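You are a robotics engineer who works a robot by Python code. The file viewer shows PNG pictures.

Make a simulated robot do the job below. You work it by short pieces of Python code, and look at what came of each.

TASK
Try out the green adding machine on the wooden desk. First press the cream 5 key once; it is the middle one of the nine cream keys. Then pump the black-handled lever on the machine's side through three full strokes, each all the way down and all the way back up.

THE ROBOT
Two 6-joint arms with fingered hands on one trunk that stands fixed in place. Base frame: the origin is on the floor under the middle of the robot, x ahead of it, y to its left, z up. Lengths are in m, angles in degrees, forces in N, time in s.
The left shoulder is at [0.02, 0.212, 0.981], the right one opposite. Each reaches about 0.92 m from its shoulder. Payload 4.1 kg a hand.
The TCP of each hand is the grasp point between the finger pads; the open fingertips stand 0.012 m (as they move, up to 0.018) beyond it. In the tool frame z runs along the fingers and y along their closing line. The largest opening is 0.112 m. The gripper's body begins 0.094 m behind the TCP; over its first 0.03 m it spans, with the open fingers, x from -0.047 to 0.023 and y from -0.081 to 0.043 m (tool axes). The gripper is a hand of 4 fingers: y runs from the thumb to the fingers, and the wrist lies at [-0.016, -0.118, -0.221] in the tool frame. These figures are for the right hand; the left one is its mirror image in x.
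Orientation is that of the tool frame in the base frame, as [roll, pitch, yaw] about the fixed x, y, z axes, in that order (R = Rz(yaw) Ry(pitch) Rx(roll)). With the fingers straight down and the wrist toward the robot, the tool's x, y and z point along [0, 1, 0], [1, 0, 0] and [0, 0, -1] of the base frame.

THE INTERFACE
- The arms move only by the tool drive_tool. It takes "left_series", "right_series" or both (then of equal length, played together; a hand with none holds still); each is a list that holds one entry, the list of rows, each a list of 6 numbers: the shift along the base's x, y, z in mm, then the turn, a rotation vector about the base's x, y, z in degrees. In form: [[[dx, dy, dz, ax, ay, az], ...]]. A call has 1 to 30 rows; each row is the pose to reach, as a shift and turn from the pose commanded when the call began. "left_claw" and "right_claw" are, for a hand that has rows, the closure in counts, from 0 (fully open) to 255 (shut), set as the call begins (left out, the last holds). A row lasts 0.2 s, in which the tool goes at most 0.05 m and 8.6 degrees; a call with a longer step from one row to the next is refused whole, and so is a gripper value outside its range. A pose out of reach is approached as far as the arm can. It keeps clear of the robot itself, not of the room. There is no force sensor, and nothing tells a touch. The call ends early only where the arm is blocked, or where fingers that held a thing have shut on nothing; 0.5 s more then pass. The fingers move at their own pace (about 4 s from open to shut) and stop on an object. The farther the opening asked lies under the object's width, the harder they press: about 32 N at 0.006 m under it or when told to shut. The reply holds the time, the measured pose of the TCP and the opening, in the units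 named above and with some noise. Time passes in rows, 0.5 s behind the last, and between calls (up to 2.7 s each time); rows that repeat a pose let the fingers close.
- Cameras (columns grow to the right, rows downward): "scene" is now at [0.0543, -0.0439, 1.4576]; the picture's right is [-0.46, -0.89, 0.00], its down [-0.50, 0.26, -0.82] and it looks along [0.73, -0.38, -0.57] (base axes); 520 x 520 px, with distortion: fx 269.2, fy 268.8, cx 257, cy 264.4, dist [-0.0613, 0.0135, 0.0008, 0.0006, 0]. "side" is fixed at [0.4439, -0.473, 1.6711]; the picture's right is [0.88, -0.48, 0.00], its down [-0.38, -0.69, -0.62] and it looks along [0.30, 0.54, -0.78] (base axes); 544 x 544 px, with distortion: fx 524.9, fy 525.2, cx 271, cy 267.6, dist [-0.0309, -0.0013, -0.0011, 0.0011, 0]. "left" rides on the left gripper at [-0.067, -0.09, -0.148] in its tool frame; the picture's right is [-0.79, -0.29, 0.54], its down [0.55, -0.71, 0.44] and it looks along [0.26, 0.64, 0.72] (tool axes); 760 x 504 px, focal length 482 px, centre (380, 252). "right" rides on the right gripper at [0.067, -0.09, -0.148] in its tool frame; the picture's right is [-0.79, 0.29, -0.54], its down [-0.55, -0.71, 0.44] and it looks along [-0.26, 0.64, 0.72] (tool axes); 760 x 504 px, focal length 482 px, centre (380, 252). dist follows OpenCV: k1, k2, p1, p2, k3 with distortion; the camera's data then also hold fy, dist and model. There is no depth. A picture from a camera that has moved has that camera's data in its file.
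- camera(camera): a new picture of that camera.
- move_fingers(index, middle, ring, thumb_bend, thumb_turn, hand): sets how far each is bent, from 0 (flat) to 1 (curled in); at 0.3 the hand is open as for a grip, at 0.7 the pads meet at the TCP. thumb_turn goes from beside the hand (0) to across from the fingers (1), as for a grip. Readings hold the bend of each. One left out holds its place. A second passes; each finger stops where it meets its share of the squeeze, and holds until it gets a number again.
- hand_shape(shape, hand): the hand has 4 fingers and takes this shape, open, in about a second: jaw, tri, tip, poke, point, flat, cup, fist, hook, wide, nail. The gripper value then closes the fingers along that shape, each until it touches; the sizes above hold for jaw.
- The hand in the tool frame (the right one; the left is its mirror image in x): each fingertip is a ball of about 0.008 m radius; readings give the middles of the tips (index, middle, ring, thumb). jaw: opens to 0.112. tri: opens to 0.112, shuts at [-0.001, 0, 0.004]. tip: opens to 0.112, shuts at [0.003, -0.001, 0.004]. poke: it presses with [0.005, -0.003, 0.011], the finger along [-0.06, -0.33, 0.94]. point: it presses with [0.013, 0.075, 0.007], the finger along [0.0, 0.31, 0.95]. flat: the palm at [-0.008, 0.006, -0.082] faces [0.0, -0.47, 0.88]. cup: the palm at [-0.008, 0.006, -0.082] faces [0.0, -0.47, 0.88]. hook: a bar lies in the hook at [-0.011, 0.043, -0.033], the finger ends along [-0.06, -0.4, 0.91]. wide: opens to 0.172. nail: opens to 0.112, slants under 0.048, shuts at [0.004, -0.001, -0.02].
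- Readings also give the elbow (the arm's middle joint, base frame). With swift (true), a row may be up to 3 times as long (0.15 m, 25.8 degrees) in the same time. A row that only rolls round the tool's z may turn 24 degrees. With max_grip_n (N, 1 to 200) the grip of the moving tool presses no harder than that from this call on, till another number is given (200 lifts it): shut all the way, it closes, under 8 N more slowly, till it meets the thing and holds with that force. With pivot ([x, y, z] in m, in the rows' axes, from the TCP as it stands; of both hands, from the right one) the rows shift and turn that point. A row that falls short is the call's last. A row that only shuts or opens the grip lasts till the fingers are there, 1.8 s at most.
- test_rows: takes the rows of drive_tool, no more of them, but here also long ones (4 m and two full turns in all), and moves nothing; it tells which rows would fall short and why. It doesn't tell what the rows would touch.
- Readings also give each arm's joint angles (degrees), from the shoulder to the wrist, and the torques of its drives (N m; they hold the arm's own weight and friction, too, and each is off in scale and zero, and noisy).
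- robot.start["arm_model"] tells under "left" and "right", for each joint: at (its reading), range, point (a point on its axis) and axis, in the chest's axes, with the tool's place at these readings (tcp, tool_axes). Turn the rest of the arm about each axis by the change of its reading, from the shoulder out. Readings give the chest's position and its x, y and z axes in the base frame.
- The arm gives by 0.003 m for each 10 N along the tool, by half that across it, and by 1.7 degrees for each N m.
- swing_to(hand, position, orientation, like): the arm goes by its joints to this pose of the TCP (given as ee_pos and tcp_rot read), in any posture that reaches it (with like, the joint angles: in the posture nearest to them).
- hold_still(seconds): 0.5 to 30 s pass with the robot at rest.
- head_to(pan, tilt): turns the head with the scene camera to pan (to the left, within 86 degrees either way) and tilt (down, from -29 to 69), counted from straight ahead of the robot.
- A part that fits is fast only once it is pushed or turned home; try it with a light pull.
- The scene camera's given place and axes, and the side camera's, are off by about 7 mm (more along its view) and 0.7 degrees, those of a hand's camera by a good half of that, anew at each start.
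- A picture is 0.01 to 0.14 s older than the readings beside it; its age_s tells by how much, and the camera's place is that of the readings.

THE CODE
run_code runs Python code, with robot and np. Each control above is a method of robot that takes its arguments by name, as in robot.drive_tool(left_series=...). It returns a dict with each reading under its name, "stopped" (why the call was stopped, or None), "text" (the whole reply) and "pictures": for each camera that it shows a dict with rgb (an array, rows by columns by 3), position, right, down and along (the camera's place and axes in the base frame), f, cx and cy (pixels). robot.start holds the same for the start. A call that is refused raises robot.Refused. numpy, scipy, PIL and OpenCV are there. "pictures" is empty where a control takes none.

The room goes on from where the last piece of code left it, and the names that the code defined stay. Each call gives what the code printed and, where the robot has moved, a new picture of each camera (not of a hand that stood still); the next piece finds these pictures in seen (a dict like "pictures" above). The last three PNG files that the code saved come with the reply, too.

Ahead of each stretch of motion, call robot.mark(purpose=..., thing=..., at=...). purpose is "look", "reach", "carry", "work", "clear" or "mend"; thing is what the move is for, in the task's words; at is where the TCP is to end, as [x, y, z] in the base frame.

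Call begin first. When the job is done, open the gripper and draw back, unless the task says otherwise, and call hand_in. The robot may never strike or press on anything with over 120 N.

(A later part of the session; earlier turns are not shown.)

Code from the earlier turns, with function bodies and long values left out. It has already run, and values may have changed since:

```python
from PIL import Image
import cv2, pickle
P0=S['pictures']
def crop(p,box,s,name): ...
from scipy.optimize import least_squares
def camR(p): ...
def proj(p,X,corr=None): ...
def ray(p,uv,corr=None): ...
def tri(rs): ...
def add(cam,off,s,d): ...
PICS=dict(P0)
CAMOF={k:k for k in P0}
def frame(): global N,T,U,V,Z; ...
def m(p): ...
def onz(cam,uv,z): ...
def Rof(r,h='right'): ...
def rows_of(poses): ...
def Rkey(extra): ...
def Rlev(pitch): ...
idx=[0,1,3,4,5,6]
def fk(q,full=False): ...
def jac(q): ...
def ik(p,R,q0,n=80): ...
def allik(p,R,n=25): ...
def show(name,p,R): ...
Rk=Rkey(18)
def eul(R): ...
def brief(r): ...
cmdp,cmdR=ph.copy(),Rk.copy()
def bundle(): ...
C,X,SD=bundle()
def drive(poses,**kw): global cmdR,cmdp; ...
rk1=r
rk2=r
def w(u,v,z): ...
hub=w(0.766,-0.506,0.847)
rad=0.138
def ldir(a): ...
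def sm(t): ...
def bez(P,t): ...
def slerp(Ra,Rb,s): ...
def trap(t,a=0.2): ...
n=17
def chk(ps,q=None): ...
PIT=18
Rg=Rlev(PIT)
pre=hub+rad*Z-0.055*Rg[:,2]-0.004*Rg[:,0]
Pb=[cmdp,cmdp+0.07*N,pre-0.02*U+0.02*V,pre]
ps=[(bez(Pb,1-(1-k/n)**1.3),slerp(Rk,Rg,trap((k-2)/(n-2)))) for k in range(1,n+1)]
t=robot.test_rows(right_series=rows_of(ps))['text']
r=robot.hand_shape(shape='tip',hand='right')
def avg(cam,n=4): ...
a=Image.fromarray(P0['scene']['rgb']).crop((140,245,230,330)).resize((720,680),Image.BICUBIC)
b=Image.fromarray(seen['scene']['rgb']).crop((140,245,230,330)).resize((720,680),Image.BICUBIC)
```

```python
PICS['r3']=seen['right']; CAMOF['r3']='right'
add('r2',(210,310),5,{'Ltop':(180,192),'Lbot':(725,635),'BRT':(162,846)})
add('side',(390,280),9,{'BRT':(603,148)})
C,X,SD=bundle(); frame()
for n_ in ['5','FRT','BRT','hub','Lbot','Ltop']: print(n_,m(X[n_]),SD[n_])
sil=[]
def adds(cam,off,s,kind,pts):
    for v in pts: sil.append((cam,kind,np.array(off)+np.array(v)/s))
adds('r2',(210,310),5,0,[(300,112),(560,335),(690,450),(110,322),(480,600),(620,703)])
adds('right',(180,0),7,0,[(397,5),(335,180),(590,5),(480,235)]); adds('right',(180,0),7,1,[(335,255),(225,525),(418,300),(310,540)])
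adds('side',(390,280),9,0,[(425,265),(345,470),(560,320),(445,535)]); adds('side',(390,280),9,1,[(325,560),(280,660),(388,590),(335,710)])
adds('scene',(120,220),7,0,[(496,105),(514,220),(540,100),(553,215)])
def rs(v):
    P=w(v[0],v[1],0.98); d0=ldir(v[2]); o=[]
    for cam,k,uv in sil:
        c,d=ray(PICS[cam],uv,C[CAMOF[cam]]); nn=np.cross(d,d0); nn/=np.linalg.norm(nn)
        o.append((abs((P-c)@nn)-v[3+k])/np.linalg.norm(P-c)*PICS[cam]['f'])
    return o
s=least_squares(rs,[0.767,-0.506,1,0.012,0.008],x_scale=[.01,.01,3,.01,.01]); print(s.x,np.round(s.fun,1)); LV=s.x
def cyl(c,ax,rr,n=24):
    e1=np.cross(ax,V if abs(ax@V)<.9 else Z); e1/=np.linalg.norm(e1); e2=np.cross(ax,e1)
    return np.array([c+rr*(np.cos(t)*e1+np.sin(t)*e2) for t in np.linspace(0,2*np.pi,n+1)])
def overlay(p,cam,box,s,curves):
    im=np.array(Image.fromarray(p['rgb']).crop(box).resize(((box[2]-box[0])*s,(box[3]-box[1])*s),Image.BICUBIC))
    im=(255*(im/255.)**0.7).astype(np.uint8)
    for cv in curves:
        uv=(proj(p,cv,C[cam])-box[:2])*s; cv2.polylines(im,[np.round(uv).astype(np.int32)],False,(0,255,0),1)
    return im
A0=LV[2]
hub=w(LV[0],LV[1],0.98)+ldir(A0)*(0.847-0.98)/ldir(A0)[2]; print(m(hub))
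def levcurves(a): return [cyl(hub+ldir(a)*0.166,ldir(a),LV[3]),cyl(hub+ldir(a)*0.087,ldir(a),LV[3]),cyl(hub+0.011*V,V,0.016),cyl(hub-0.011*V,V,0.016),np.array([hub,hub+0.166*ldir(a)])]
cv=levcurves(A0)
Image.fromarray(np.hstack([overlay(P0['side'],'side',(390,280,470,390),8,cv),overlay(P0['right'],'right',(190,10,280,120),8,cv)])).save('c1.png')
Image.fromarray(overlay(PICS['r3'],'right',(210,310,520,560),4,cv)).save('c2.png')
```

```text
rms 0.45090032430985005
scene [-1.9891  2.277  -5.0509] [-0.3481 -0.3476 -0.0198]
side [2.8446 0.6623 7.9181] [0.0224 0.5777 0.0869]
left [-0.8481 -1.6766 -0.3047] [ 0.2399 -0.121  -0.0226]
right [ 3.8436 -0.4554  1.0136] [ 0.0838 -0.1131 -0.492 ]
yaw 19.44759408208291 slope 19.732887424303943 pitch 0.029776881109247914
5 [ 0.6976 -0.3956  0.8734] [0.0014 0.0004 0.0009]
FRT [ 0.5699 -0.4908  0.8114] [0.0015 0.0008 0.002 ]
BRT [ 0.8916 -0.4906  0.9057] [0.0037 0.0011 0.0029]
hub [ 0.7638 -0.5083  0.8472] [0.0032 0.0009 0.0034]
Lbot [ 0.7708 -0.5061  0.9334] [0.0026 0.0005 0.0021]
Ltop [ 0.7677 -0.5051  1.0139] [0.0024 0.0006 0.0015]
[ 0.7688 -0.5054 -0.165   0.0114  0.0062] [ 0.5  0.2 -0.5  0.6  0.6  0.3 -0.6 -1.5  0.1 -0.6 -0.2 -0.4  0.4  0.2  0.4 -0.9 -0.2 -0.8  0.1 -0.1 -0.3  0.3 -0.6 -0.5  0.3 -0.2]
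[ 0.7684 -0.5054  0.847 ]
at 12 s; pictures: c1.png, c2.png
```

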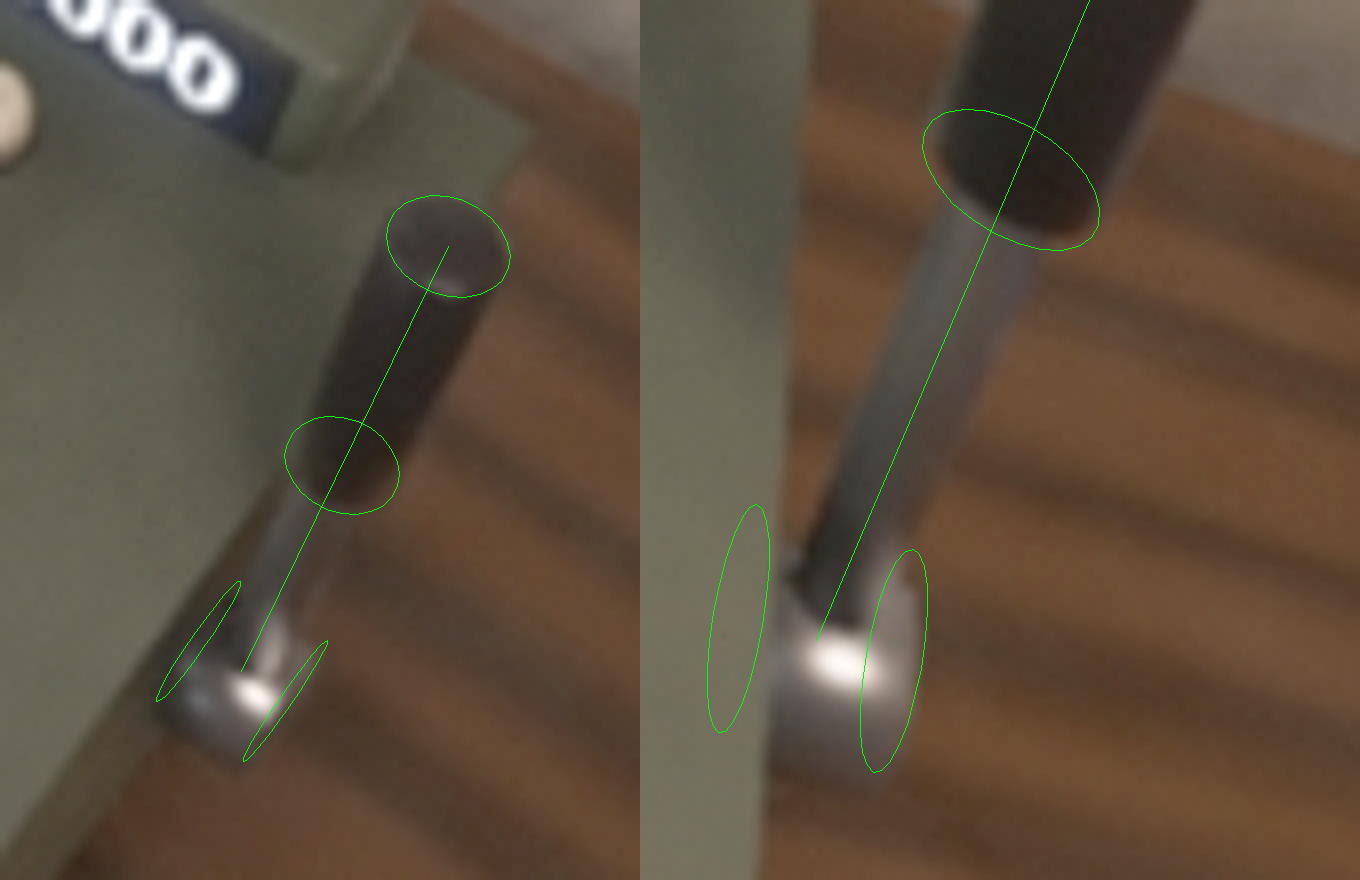

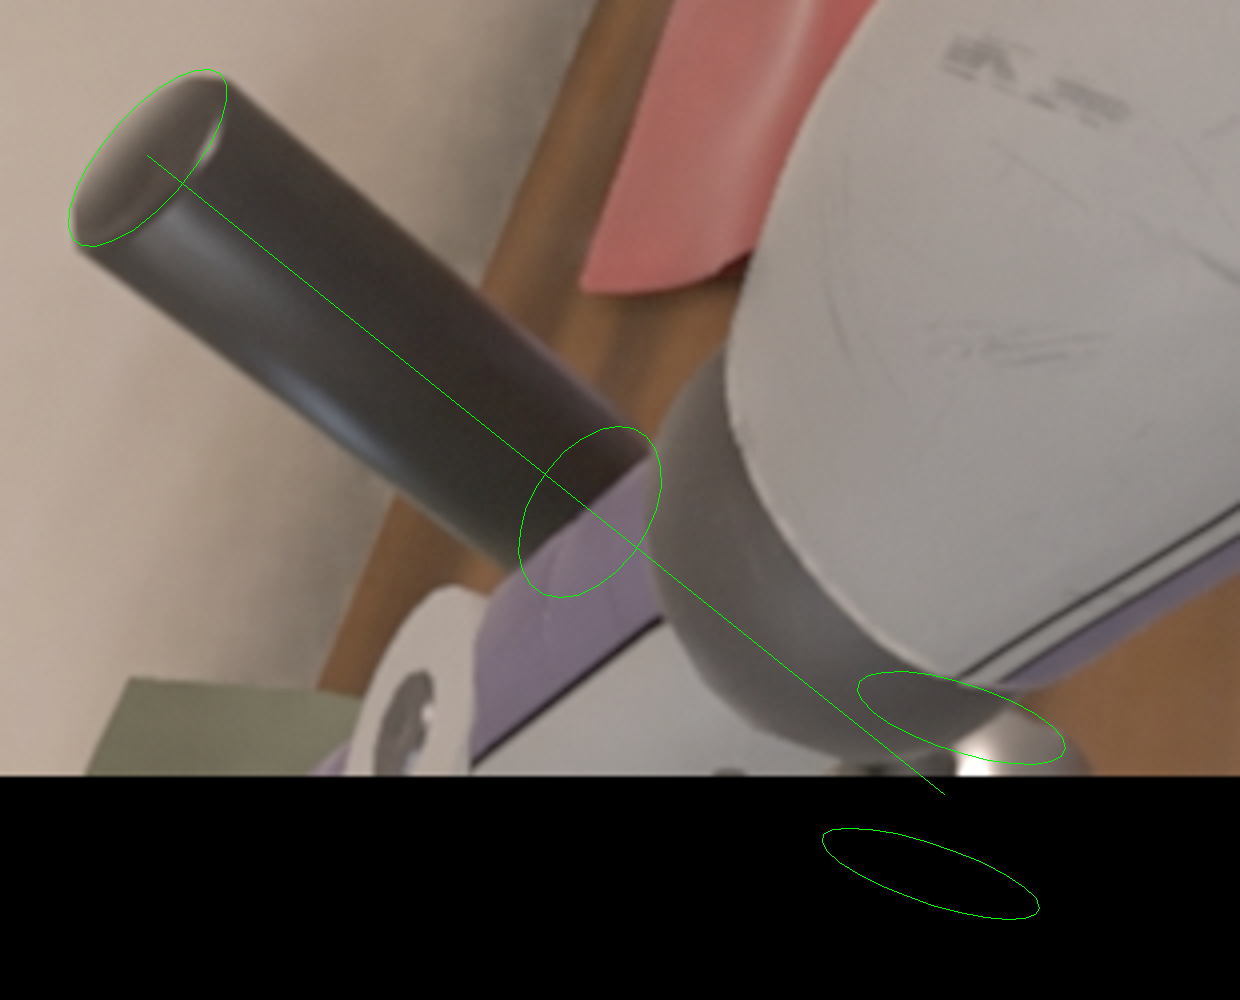

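```python
hub=w(0.768,-0.5054,0.842); rad=0.140
gp=np.array([0.004,0,-0.002])
def lpose(a,dr=0,pit=None):
    R=Rlev(PIT-max(a,0)*0.17 if pit is None else pit); return hub+(rad+dr)*ldir(a)-R@gp,R
pg,Rg=lpose(0)
p0,R0=cmdp.copy(),cmdR.copy()
ps=[(p0+(pg-p0)*trap(k/10,0.3),slerp(R0,Rg,k/10)) for k in range(1,11)]
t=robot.test_rows(right_series=rows_of(ps))['text']; print(t); assert t.startswith('every')
robot.mark(purpose='reach',thing='black-handled lever',at=list(map(float,pg)))
r=drive(ps,right_claw=175)
p=avg('right',2)
def levcurves(a): return [cyl(hub+ldir(a)*0.171,ldir(a),0.011),cyl(hub+ldir(a)*0.092,ldir(a),0.011),cyl(hub+0.011*V,V,0.015),cyl(hub-0.011*V,V,0.015),np.array([hub,hub+0.171*ldir(a)])]
Image.fromarray(overlay(p,'right',(220,220,500,504),3,levcurves(0))).save('c1.png')
Image.fromarray(overlay(avg('side',2),'side',(370,270,490,400),7,levcurves(0))).save('c2.png')
```

```text
every row is in reach
right fingertips at the last pose, as now bent (base frame): [[0.921, -0.277, 0.988], [0.853, -0.218, 0.978], [0.838, -0.218, 0.966], [0.875, -0.16, 0.977]]
stopped None t 14.2
  ee_pos [0.8934, -0.2208, 0.9776]
  tcp_rot [179.9, -72.1, 19.7]
  grip_width 0.0358
  bend [0.57, 0.91, 0.94, 0.57, 1.0]
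  fingertips [[0.0081, 0.0248, 0.0048], [-0.0104, -0.016, -0.0354], [-0.0261, -0.0212, -0.0447], [0.0, -0.027, 0.0032]]
  joint angles [-4.3, 68.1, 0.0, 30.8, 88.1, -26.5, -24.4]
  joint torques [-8.35, -23.4, 0.44, -6.08, -0.45, 0.1, -0.02]
  lag uvz mm [ 0.2481 -0.2552  0.0223] rot [-0.0306 -0.1001  0.1573]
at 14 s; pictures: scene, right, side, c1.png, c2.png
```

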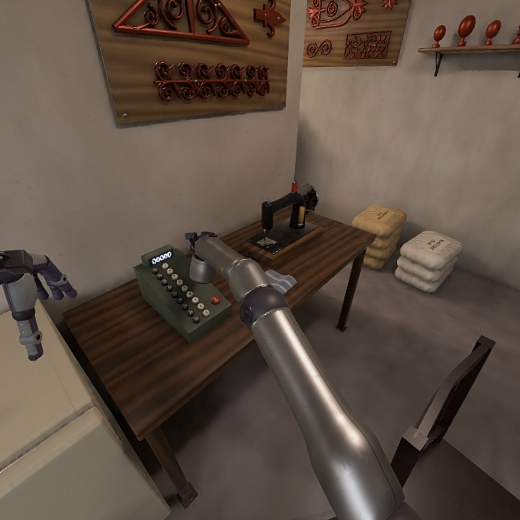

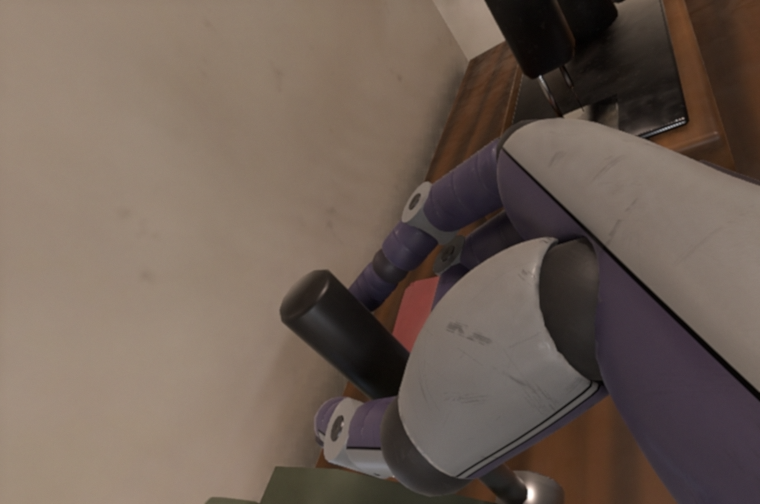

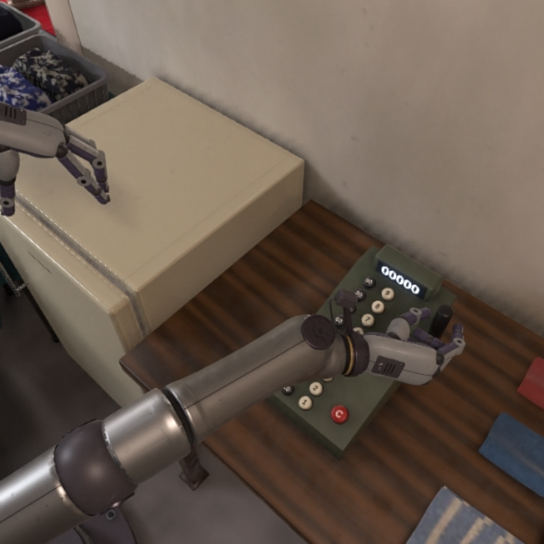

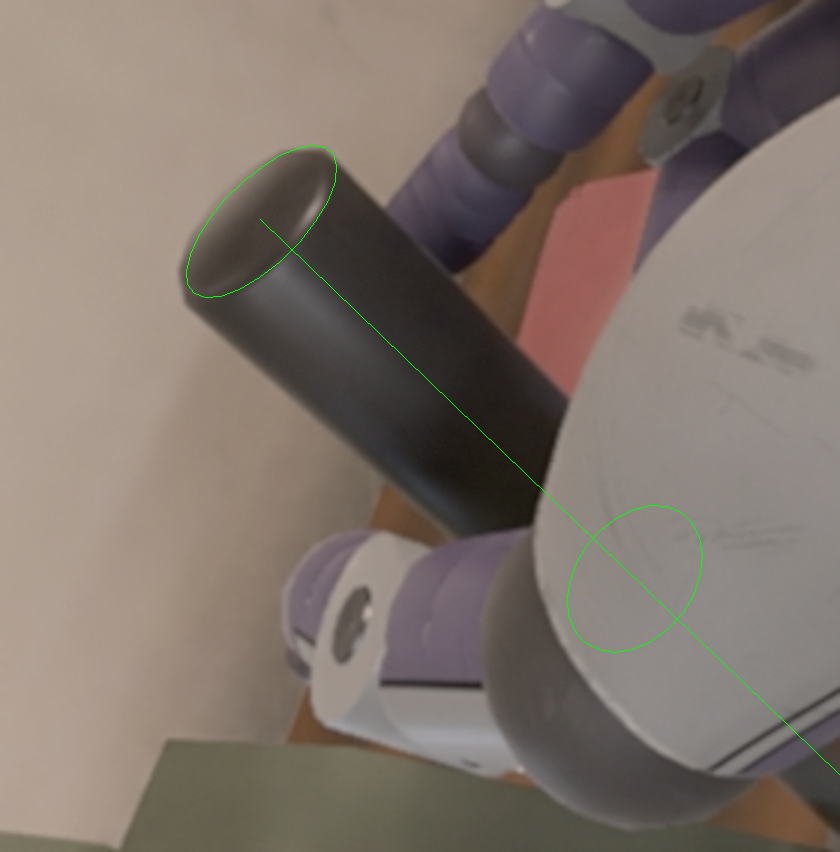

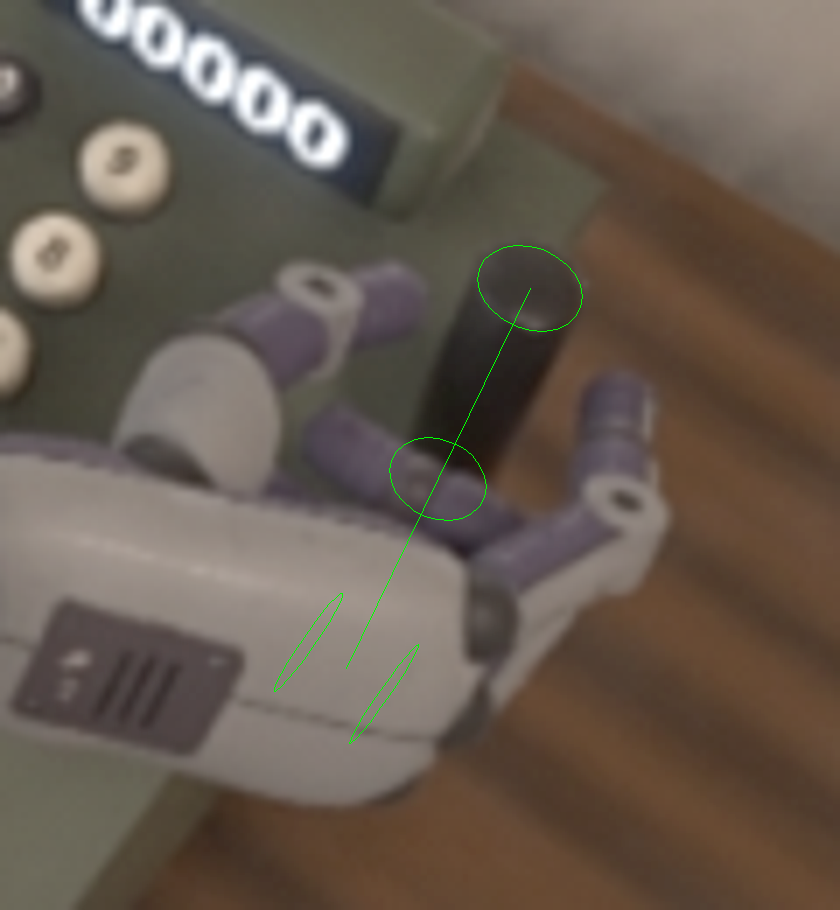

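```python
r_free=r
r=drive([(pg,Rg)],right_claw=255); r_grip=r
pgrip=avg('right',2); pside=avg('side',2); psc=avg('scene',2)
Image.fromarray(np.hstack([overlay(pgrip,'right',(220,224,500,504),3,levcurves(0)),overlay(pside,'side',(370,270,490,390),7,levcurves(0))])).save('c1.png')
q=np.array(r['right_joint angles']); _,_,pts,axs=fk(q,True)
cv=[pts[3:]]+[cyl(pts[i],axs[i],0.04) for i in (5,6)]+[np.array([pts[i]-0.05*axs[i],pts[i]+0.05*axs[i]]) for i in (5,6)]
Image.fromarray(np.hstack([overlay(psc,'scene',(150,210,270,330),7,cv),overlay(pside,'side',(200,220,480,500),3,cv)])).save('c2.png')
for a in range(0,91,10):
    q,e=ik(*lpose(a),q); _,_,pts,axs=fk(q,True); print(a,np.round(q),m(pts[5]),m(axs[5]),m(pts[6]),m(axs[6]))
```

```text
stopped None t 15.7
  ee_pos [0.8938, -0.2192, 0.9787]
  tcp_rot [-179.2, -72.2, 18.9]
  grip_width 0.0168
  bend [0.65, 0.95, 0.98, 0.63, 1.0]
  fingertips [[0.0072, 0.0154, 0.0034], [-0.0112, -0.0189, -0.0419], [-0.0267, -0.0231, -0.0535], [0.0003, -0.0158, 0.0037]]
  joint angles [-4.3, 68.2, 0.0, 30.6, 88.9, -26.4, -24.9]
  joint torques [-7.46, -23.14, 0.47, -5.47, -0.38, -0.02, -0.23]
  lag uvz mm [1.158  1.1203 1.1223] rot [ 0.2449 -0.2012  0.2137]
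0 [ -4.  68.   0.  30.  89. -27. -26.] [ 0.553  -0.3872  1.0302] [ 0.0277 -0.349   0.9367] [ 0.6062 -0.4293  1.0129] [ 0.7595 -0.6019 -0.2468]
10 [ -5.  63.   0.  45.  70. -29.  -3.] [ 0.5274 -0.3872  1.0217] [ 0.2508 -0.0407  0.9672] [ 0.5811 -0.4293  1.006 ] [ 0.7665 -0.6019 -0.2242]
20 [ -6.  59.   0.  57.  55. -33.  14.] [ 0.5027 -0.3872  1.009 ] [0.3896 0.1996 0.8991] [ 0.5568 -0.4293  0.9948] [ 0.7728 -0.6019 -0.2013]
30 [ -6.  57.   0.  67.  44. -39.  27.] [ 0.4796 -0.3872  0.9922] [0.4685 0.3681 0.8031] [ 0.5341 -0.4293  0.9797] [ 0.7785 -0.6019 -0.1783]
40 [ -5.  56.   0.  75.  37. -45.  37.] [ 0.4589 -0.3872  0.9717] [0.5118 0.4831 0.7104] [ 0.5137 -0.4293  0.9608] [ 0.7834 -0.6019 -0.1551]
50 [ -4.  56.   0.  81.  31. -50.  45.] [ 0.441  -0.3872  0.9479] [0.5351 0.5623 0.6305] [ 0.4962 -0.4293  0.9387] [ 0.7877 -0.6019 -0.1318]
60 [ -3.  58.   0.  85.  26. -56.  51.] [ 0.4267 -0.3872  0.9214] [0.547  0.6174 0.5653] [ 0.4821 -0.4293  0.9138] [ 0.7912 -0.6019 -0.1084]
70 [ -2.  60.   0.  87.  23. -61.  55.] [ 0.4162 -0.3872  0.8928] [0.5522 0.6561 0.5143] [ 0.4718 -0.4293  0.8868] [ 0.7941 -0.6019 -0.0849]
80 [ -0.  63.   0.  88.  20. -65.  59.] [ 0.4099 -0.3872  0.8627] [0.5531 0.6834 0.4764] [ 0.4656 -0.4293  0.8583] [ 0.7963 -0.6019 -0.0613]
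90 [  1.  67.   0.  87.  18. -69.  62.] [ 0.408  -0.3872  0.8318] [0.5512 0.7026 0.45  ] [ 0.4638 -0.4293  0.8291] [ 0.7977 -0.6019 -0.0376]
at 16 s; pictures: scene, right, side, c1.png, c2.png
```

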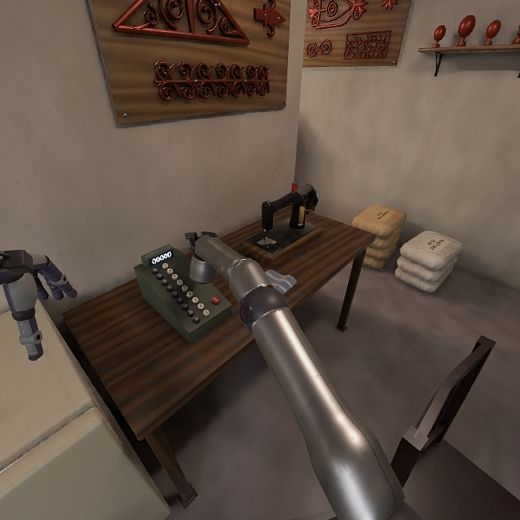

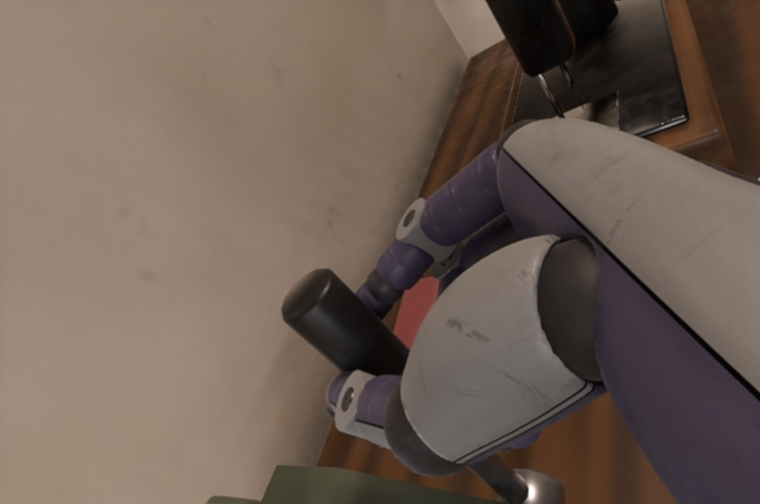

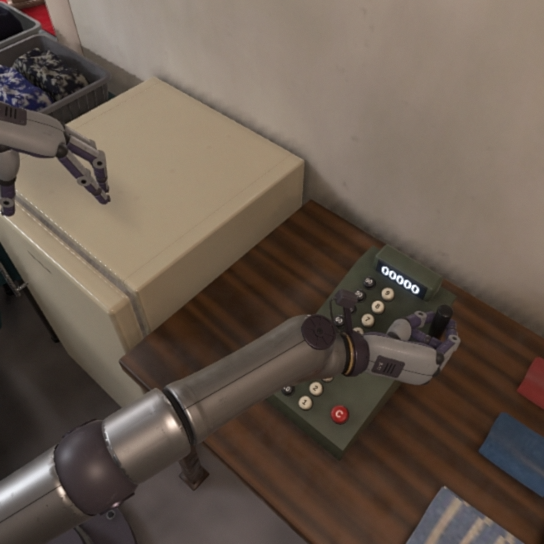

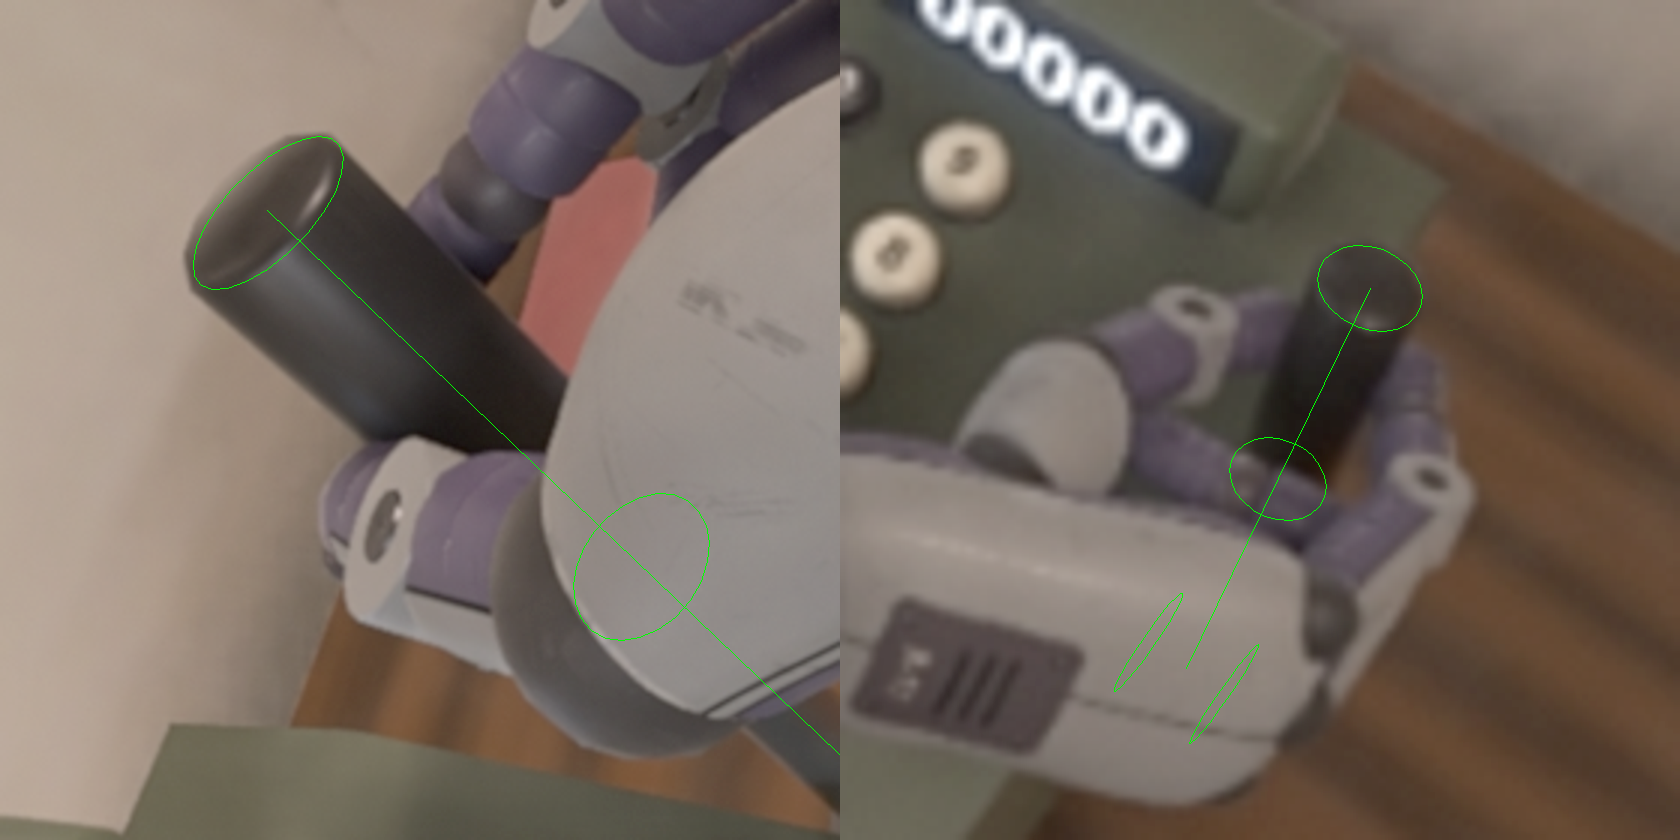

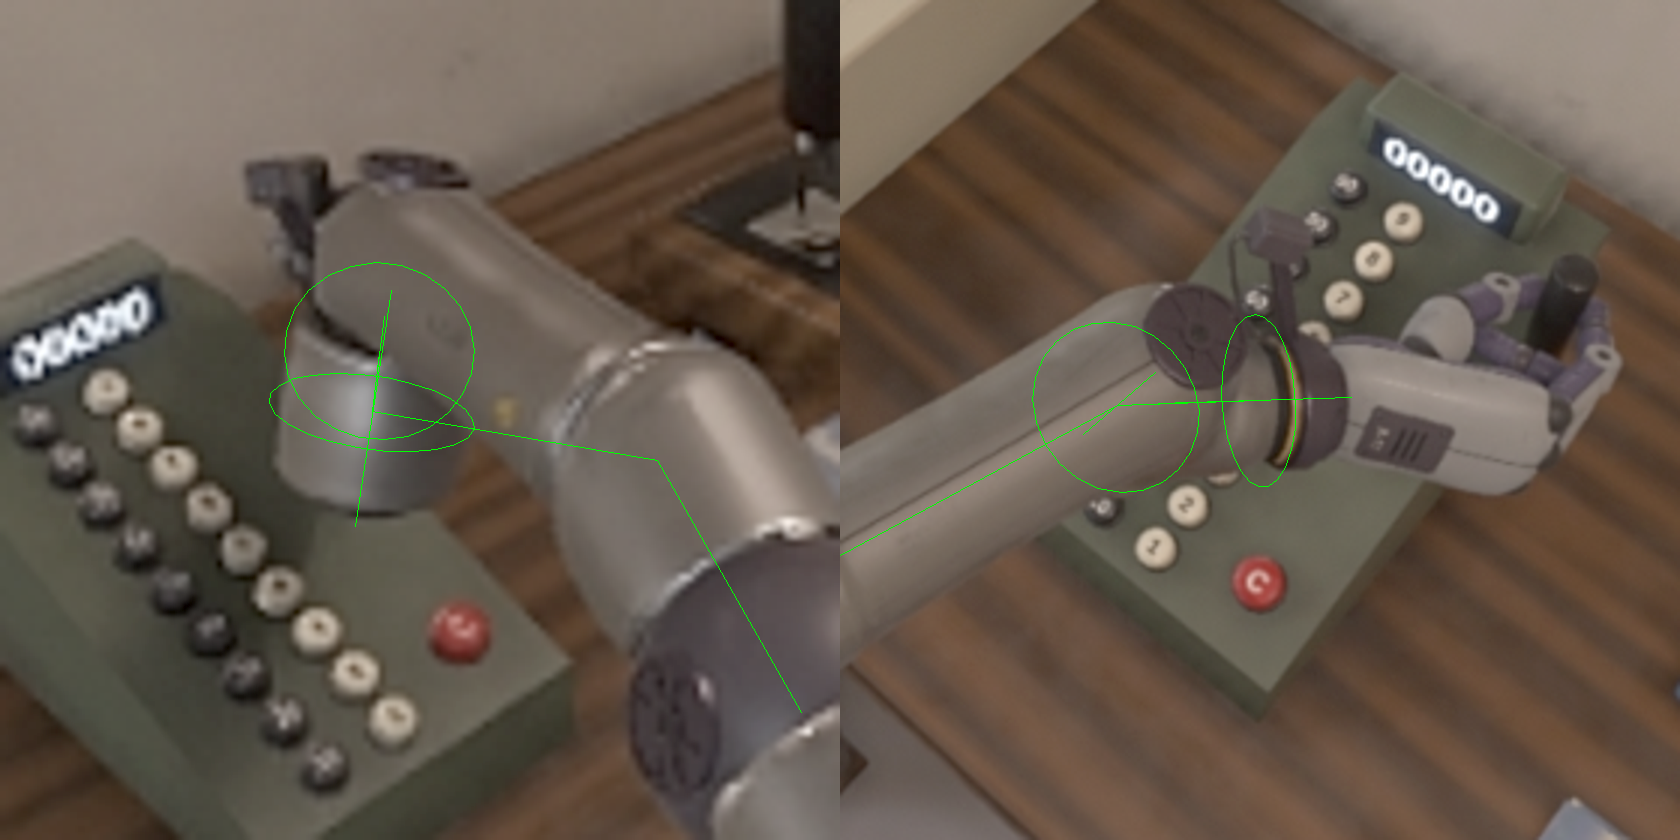

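```python
ang=0.
def arc_to(a1,n,acc=0.25,dr=0,**kw):
    global ang
    ps=[lpose(ang+(a1-ang)*trap(k/n,acc),dr) for k in range(1,n+1)]
    robot.mark(purpose='work',thing='black-handled lever',at=list(map(float,ps[-1][0])))
    r=drive(ps,**kw); ang=a1
    g=m(np.array(r['right_ee_pos'])+Rof(r)@gp-hub)
    print('  grip point angle %.1f radius %.4f v %.4f'%(np.degrees(np.arctan2(-g[0],g[2])),np.hypot(g[0],g[2]),g[1]))
    log.append((a1,r)); return r
log=[]
def look(a,name='c1.png'):
    p=avg('right',2); ps_=avg('side',2)
    c=proj(ps_,hub+0.1*ldir(a),C['side'])[0].astype(int)
    Image.fromarray(np.hstack([overlay(p,'right',(200,224,480,504),3,levcurves(a)),overlay(ps_,'side',(c[0]-70,c[1]-70,c[0]+70,c[1]+70),6,levcurves(a))])).save(name)
    return p,ps_
r=arc_to(35,8)
pp=look(35)
```

```text
stopped None t 17.6
  ee_pos [0.8201, -0.246, 0.9551]
  tcp_rot [179.6, -78.3, 20.1]
  grip_width 0.015
  bend [0.66, 1.0, 1.0, 0.63, 1.0]
  fingertips [[0.007, 0.0141, 0.0043], [-0.0108, -0.021, -0.0545], [-0.0274, -0.0246, -0.0633], [0.0003, -0.0167, 0.0029]]
  joint angles [-5.4, 56.4, 0.0, 71.1, 39.8, -41.8, 33.3]
  joint torques [-4.66, -18.17, 0.48, -3.33, -0.42, -0.95, -0.28]
  lag uvz mm [2.5858 0.3874 2.7481] rot [-0.0803 -0.3505  0.261 ]
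  grip point angle 33.5 radius 0.1408 v 0.0004
at 18 s; pictures: scene, right, side, c1.png
```

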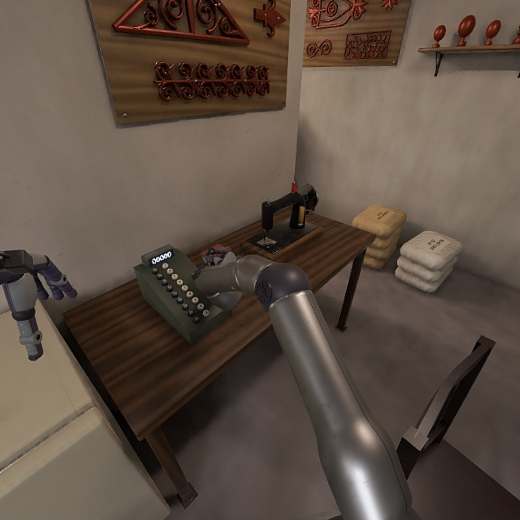

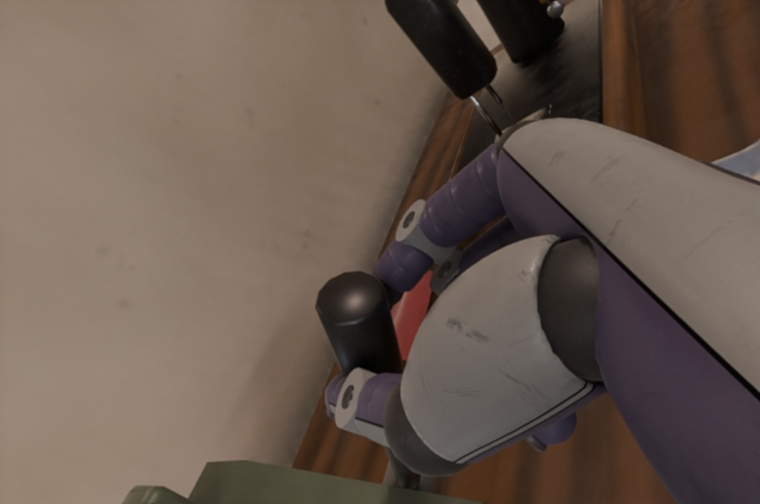

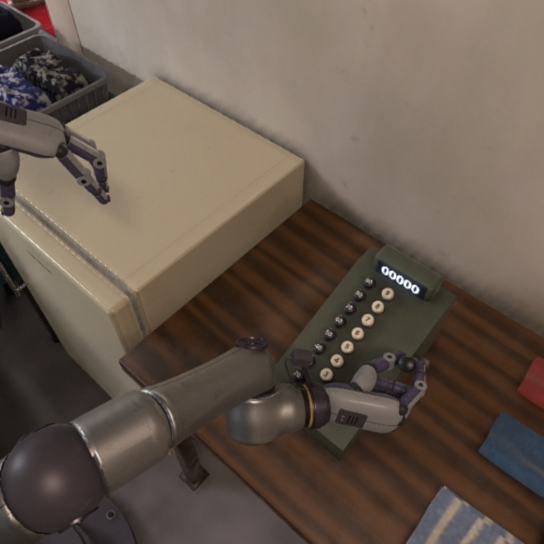

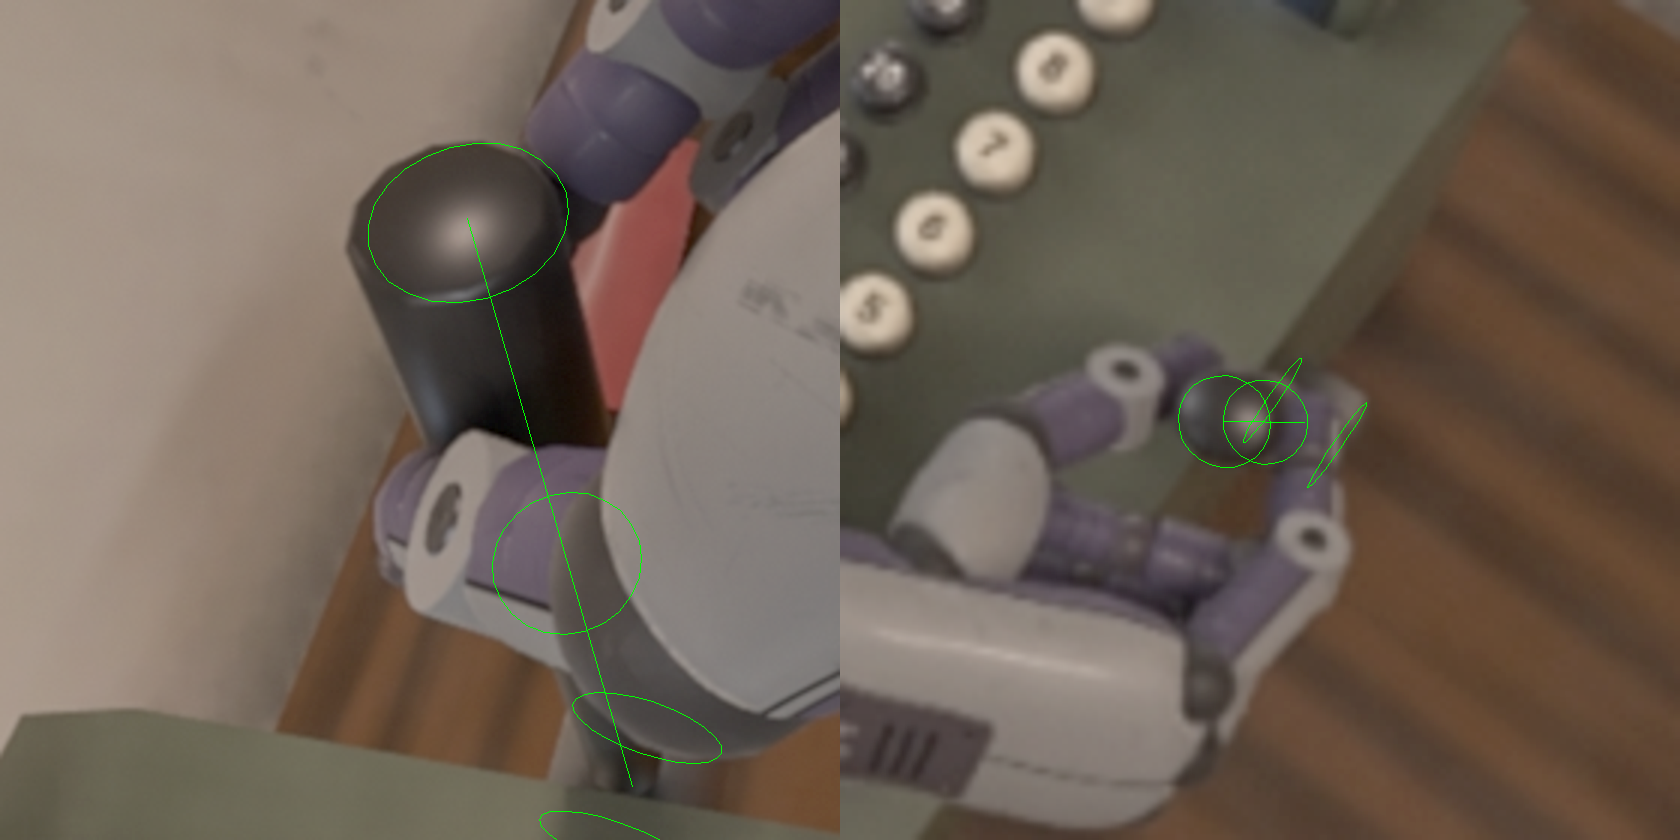

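```python
def greg(q):
    p,R,pts,axs=fk(q,True)
    coms=[((pts[1]+pts[3])/2,1),((pts[3]+pts[4])/2,3),((pts[4]+pts[5])/2+0.04*axs[5],4),(pts[6],5),(p+R@np.array([-0.01,-0.02,-0.1]),6)]
    return np.array([[ (np.cross(axs[i],c-pts[i])[2]*9.81 if i<=l else 0) for c,l in coms] for i in idx])
free=[([-12.6,7.3,0,96.8,-42.8,50.2,39.8],[-3.25,-9.18,0.47,-6.11,-1.28,-0.85,0.02]),
([-4.9,49,0,87.1,-17.7,-25.7,-7.2],[-6.79,-20.33,0.58,-5.27,-0.7,-1.52,0.04]),
([-5.9,54.6,0,57.3,65.9,-31.1,1.3],[-7.23,-21.0,0.47,-6.07,-0.8,-0.4,-0.06]),
(r_free['right_joint angles'],r_free['right_joint torques'])]
A=np.vstack([np.c_[greg(np.array(q)),np.eye(6)] for q,t in free]); b=np.concatenate([np.array(t)[idx] for q,t in free])
gm=np.linalg.lstsq(np.vstack([A,0.03*np.eye(11)]),np.r_[b,np.zeros(11)],rcond=None)[0]; print(gm); print((A@gm-b).reshape(-1,6))
def force(r):
    q=np.array(r['right_joint angles']); dt=np.array(r['right_joint torques'])[idx]-np.c_[greg(q),np.eye(6)]@gm
    Wt=1/np.array([.3,.5,.3,.15,.15,.15])
    return -np.linalg.lstsq(jac(q)[:3].T*Wt[:,None],dt*Wt,rcond=None)[0]
for rr in (rk1,rk2,r_free,r_grip,r): print(m(force(rr)))
F=force(r); print('tang',F@ldir(35-90),'rad',F@ldir(35))
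```

```text
[ 2.4687  1.7066  0.5796  1.1047  0.4112  0.4708 -0.0945  0.5963 -0.0639 -0.1721 -0.0075]
[[-0.0683  0.0187  0.1621  0.0168  0.0101 -0.0114]
 [-0.0807  0.2999 -0.2371 -0.0735  0.0168 -0.0219]
 [-0.141  -0.3439  0.153  -0.0027 -0.0645  0.0367]
 [ 0.2897  0.0254 -0.0786  0.0594  0.0377 -0.0034]]
[-1.9169  0.4241  2.5853]
[-1.8786  0.4071  3.8471]
[ 1.2575 -0.6745 -0.2228]
[ 2.2415 -0.4247  0.7692]
[2.7762 1.035  4.2053]
tang 4.686178125426645 rad 1.8524827749525057
at 18 s; pictures: none, as the robot has not moved
```

```python
def tang(r,a): 
    return force(r)@ldir(a-90),force(r)@ldir(a),(np.array(r['right_ee_pos'])-cmdp)@ldir(a-90)*1000
for a in (41,46,51):
    r=arc_to(a,2,acc=0.3); ft=tang(r,a); print('  tang N, rad N, lag mm',np.round(ft,1))
    if ft[0]>9.5 or ft[2]>6.5 or r['stopped'] or r['right_grip_width']<0.011: break
pp=look(ang-1.5)
```

```text
stopped None t 18.4
  ee_pos [0.8094, -0.2503, 0.9463]
  tcp_rot [179.8, -79.6, 19.5]
  grip_width 0.015
  bend [0.66, 1.0, 1.0, 0.63, 1.0]
  fingertips [[0.007, 0.0141, 0.0043], [-0.0108, -0.021, -0.0545], [-0.0274, -0.0246, -0.0633], [0.0003, -0.0167, 0.0029]]
  joint angles [-5.0, 56.2, 0.0, 75.4, 35.6, -45.5, 38.7]
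  joint torques [-4.11, -16.81, 0.51, -1.72, -0.13, -0.52, -0.4]
  lag uvz mm [ 2.5353 -0.1048  2.9494] rot [-0.0369 -0.63   -0.1441]
  grip point angle 39.5 radius 0.1406 v -0.0001
  tang N, rad N, lag mm [7.6 1.4 3.8]
stopped None t 19.0
  ee_pos [0.7996, -0.2529, 0.9387]
  tcp_rot [-179.9, -80.1, 19.4]
  grip_width 0.0149
  bend [0.66, 1.0, 1.0, 0.63, 1.0]
  fingertips [[0.007, 0.0141, 0.0043], [-0.0108, -0.021, -0.0545], [-0.0274, -0.0246, -0.0633], [0.0003, -0.0167, 0.0029]]
  joint angles [-4.6, 56.0, 0.0, 78.7, 33.1, -48.2, 42.1]
  joint torques [-4.83, -16.61, 0.48, -2.18, -0.11, -0.52, -0.36]
  lag uvz mm [1.2243 0.7064 3.7383] rot [ 0.0173 -0.28    0.0509]
  grip point angle 44.6 radius 0.1418 v 0.0007
  tang N, rad N, lag mm [6.4 1.3 3.5]
stopped None t 19.9
  ee_pos [0.7932, -0.2543, 0.9311]
  tcp_rot [178.3, -81.2, 21.0]
  grip_width 0.0149
  bend [0.67, 1.0, 1.0, 0.63, 1.0]
  fingertips [[0.007, 0.0141, 0.0043], [-0.0108, -0.0192, -0.0554], [-0.0274, -0.0246, -0.0633], [0.0003, -0.0167, 0.0029]]
  joint angles [-4.1, 56.4, 0.0, 81.2, 30.5, -51.2, 45.4]
  joint torques [-3.03, -15.64, 0.53, -1.66, 0.15, -0.49, -0.37]
  lag uvz mm [2.7527 1.5171 5.2665] rot [-0.2606 -0.5335 -0.1264]
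  grip point angle 48.7 radius 0.1413 v 0.0015
  tang N, rad N, lag mm [7.6 2.3 5.8]
at 20 s; pictures: scene, right, side, c1.png
```

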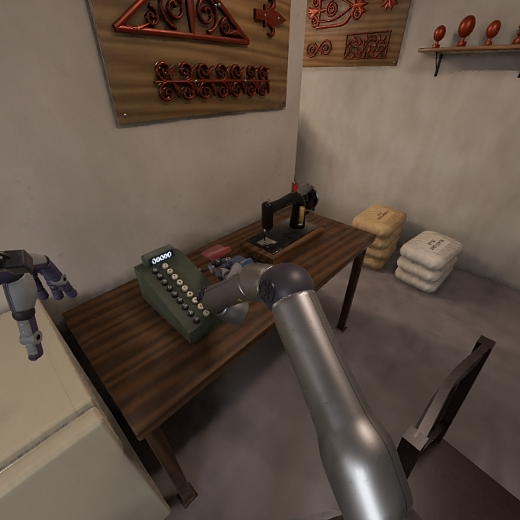

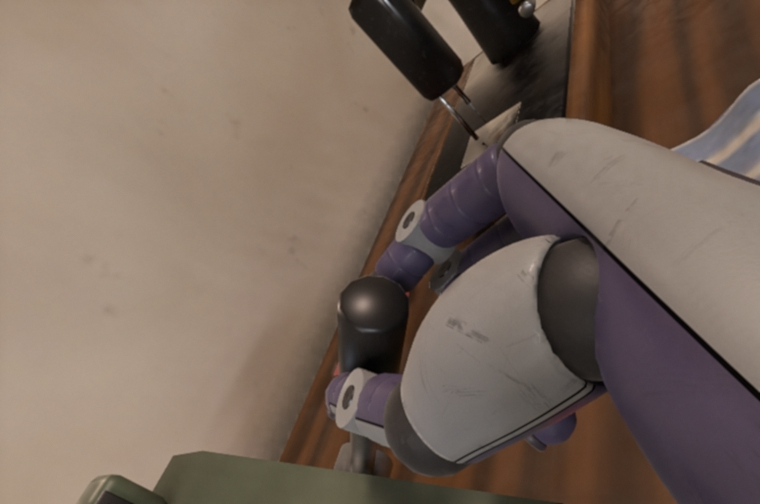

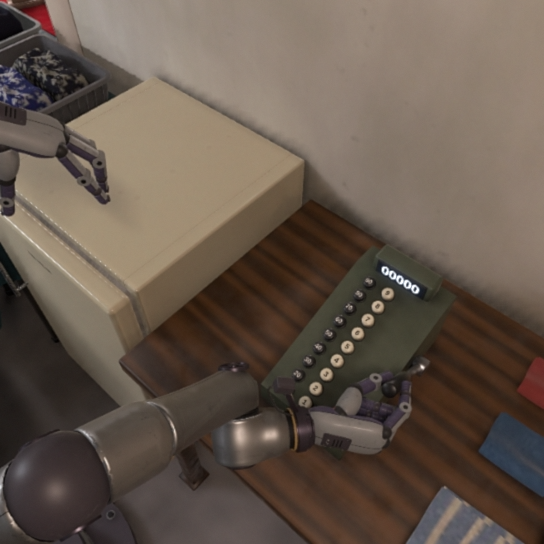

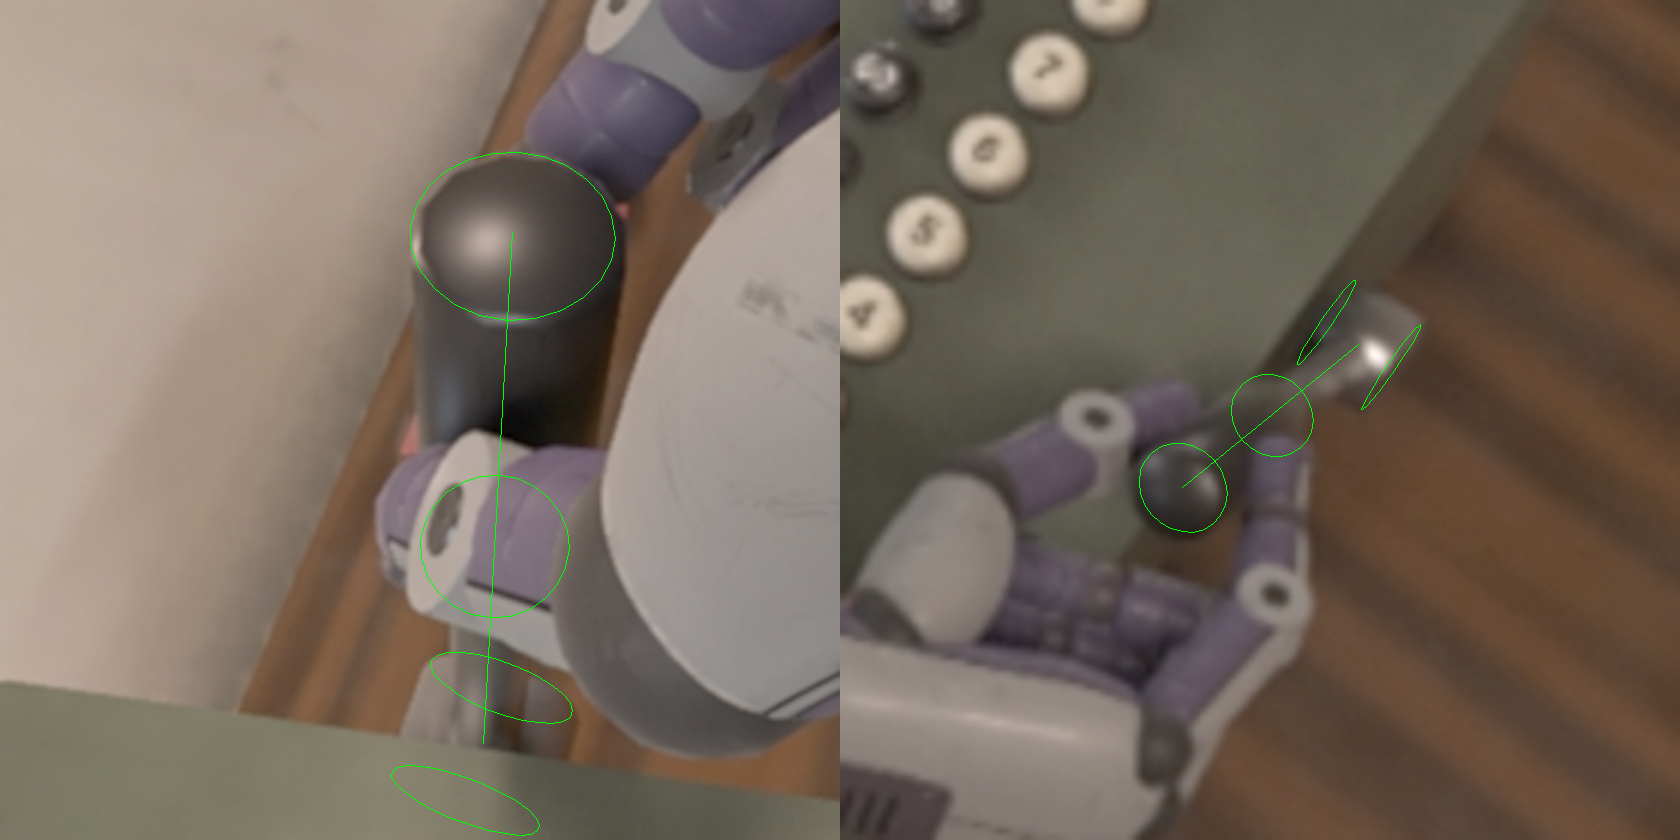

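```python
for a in (55,59,63):
    r=arc_to(a,2,acc=0.3); ft=tang(r,a); print('  tang N, rad N, lag mm',np.round(ft,1))
    if ft[0]>11.5 or ft[2]>8 or r['stopped'] or r['right_grip_width']<0.011: break
pp=look(ang-2)
```

```text
stopped None t 20.6
  ee_pos [0.7874, -0.2584, 0.9232]
  tcp_rot [179.6, -81.9, 19.7]
  grip_width 0.0149
  bend [0.67, 1.0, 1.0, 0.63, 1.0]
  fingertips [[0.007, 0.0141, 0.0043], [-0.0108, -0.0192, -0.0554], [-0.0274, -0.0246, -0.0633], [0.0003, -0.0167, 0.0029]]
  joint angles [-3.6, 56.8, 0.0, 83.1, 28.5, -53.5, 48.2]
  joint torques [-2.66, -15.43, 0.53, -1.17, 0.31, -0.4, -0.42]
  lag uvz mm [ 1.7488 -0.4179  5.1546] rot [-0.057  -0.5501 -0.1433]
  grip point angle 52.9 radius 0.1416 v -0.0004
  tang N, rad N, lag mm [8.6 1.2 5.2]
stopped None t 21.3
  ee_pos [0.7819, -0.2601, 0.9152]
  tcp_rot [179.3, -82.8, 20.1]
  grip_width 0.0149
  bend [0.67, 1.0, 1.0, 0.63, 1.0]
  fingertips [[0.007, 0.0141, 0.0043], [-0.0108, -0.0192, -0.0554], [-0.0274, -0.0246, -0.0633], [0.0003, -0.0167, 0.0029]]
  joint angles [-3.1, 57.4, 0.0, 84.8, 26.7, -55.9, 50.5]
  joint torques [-2.48, -15.07, 0.43, -1.2, 0.39, -0.31, -0.42]
  lag uvz mm [ 1.2683 -0.1897  5.3333] rot [-0.088  -0.7705 -0.0415]
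  grip point angle 56.9 radius 0.1418 v -0.0002
  tang N, rad N, lag mm [8.5 1.6 5.2]
stopped None t 22.1
  ee_pos [0.778, -0.2614, 0.9067]
  tcp_rot [177.7, -83.3, 21.6]
  grip_width 0.015
  bend [0.67, 1.0, 1.0, 0.63, 1.0]
  fingertips [[0.007, 0.0141, 0.0043], [-0.0108, -0.0192, -0.0554], [-0.0274, -0.0246, -0.0633], [0.0003, -0.0167, 0.0029]]
  joint angles [-2.7, 58.1, 0.0, 86.1, 25.1, -58.1, 52.3]
  joint torques [-1.87, -15.04, 0.41, -0.88, 0.53, -0.12, -0.47]
  lag uvz mm [ 1.8453 -0.117   5.3628] rot [-0.269  -0.595  -0.1305]
  grip point angle 60.7 radius 0.1409 v -0.0001
  tang N, rad N, lag mm [9.2 1.5 5.6]
at 22 s; pictures: scene, right, side, c1.png
```

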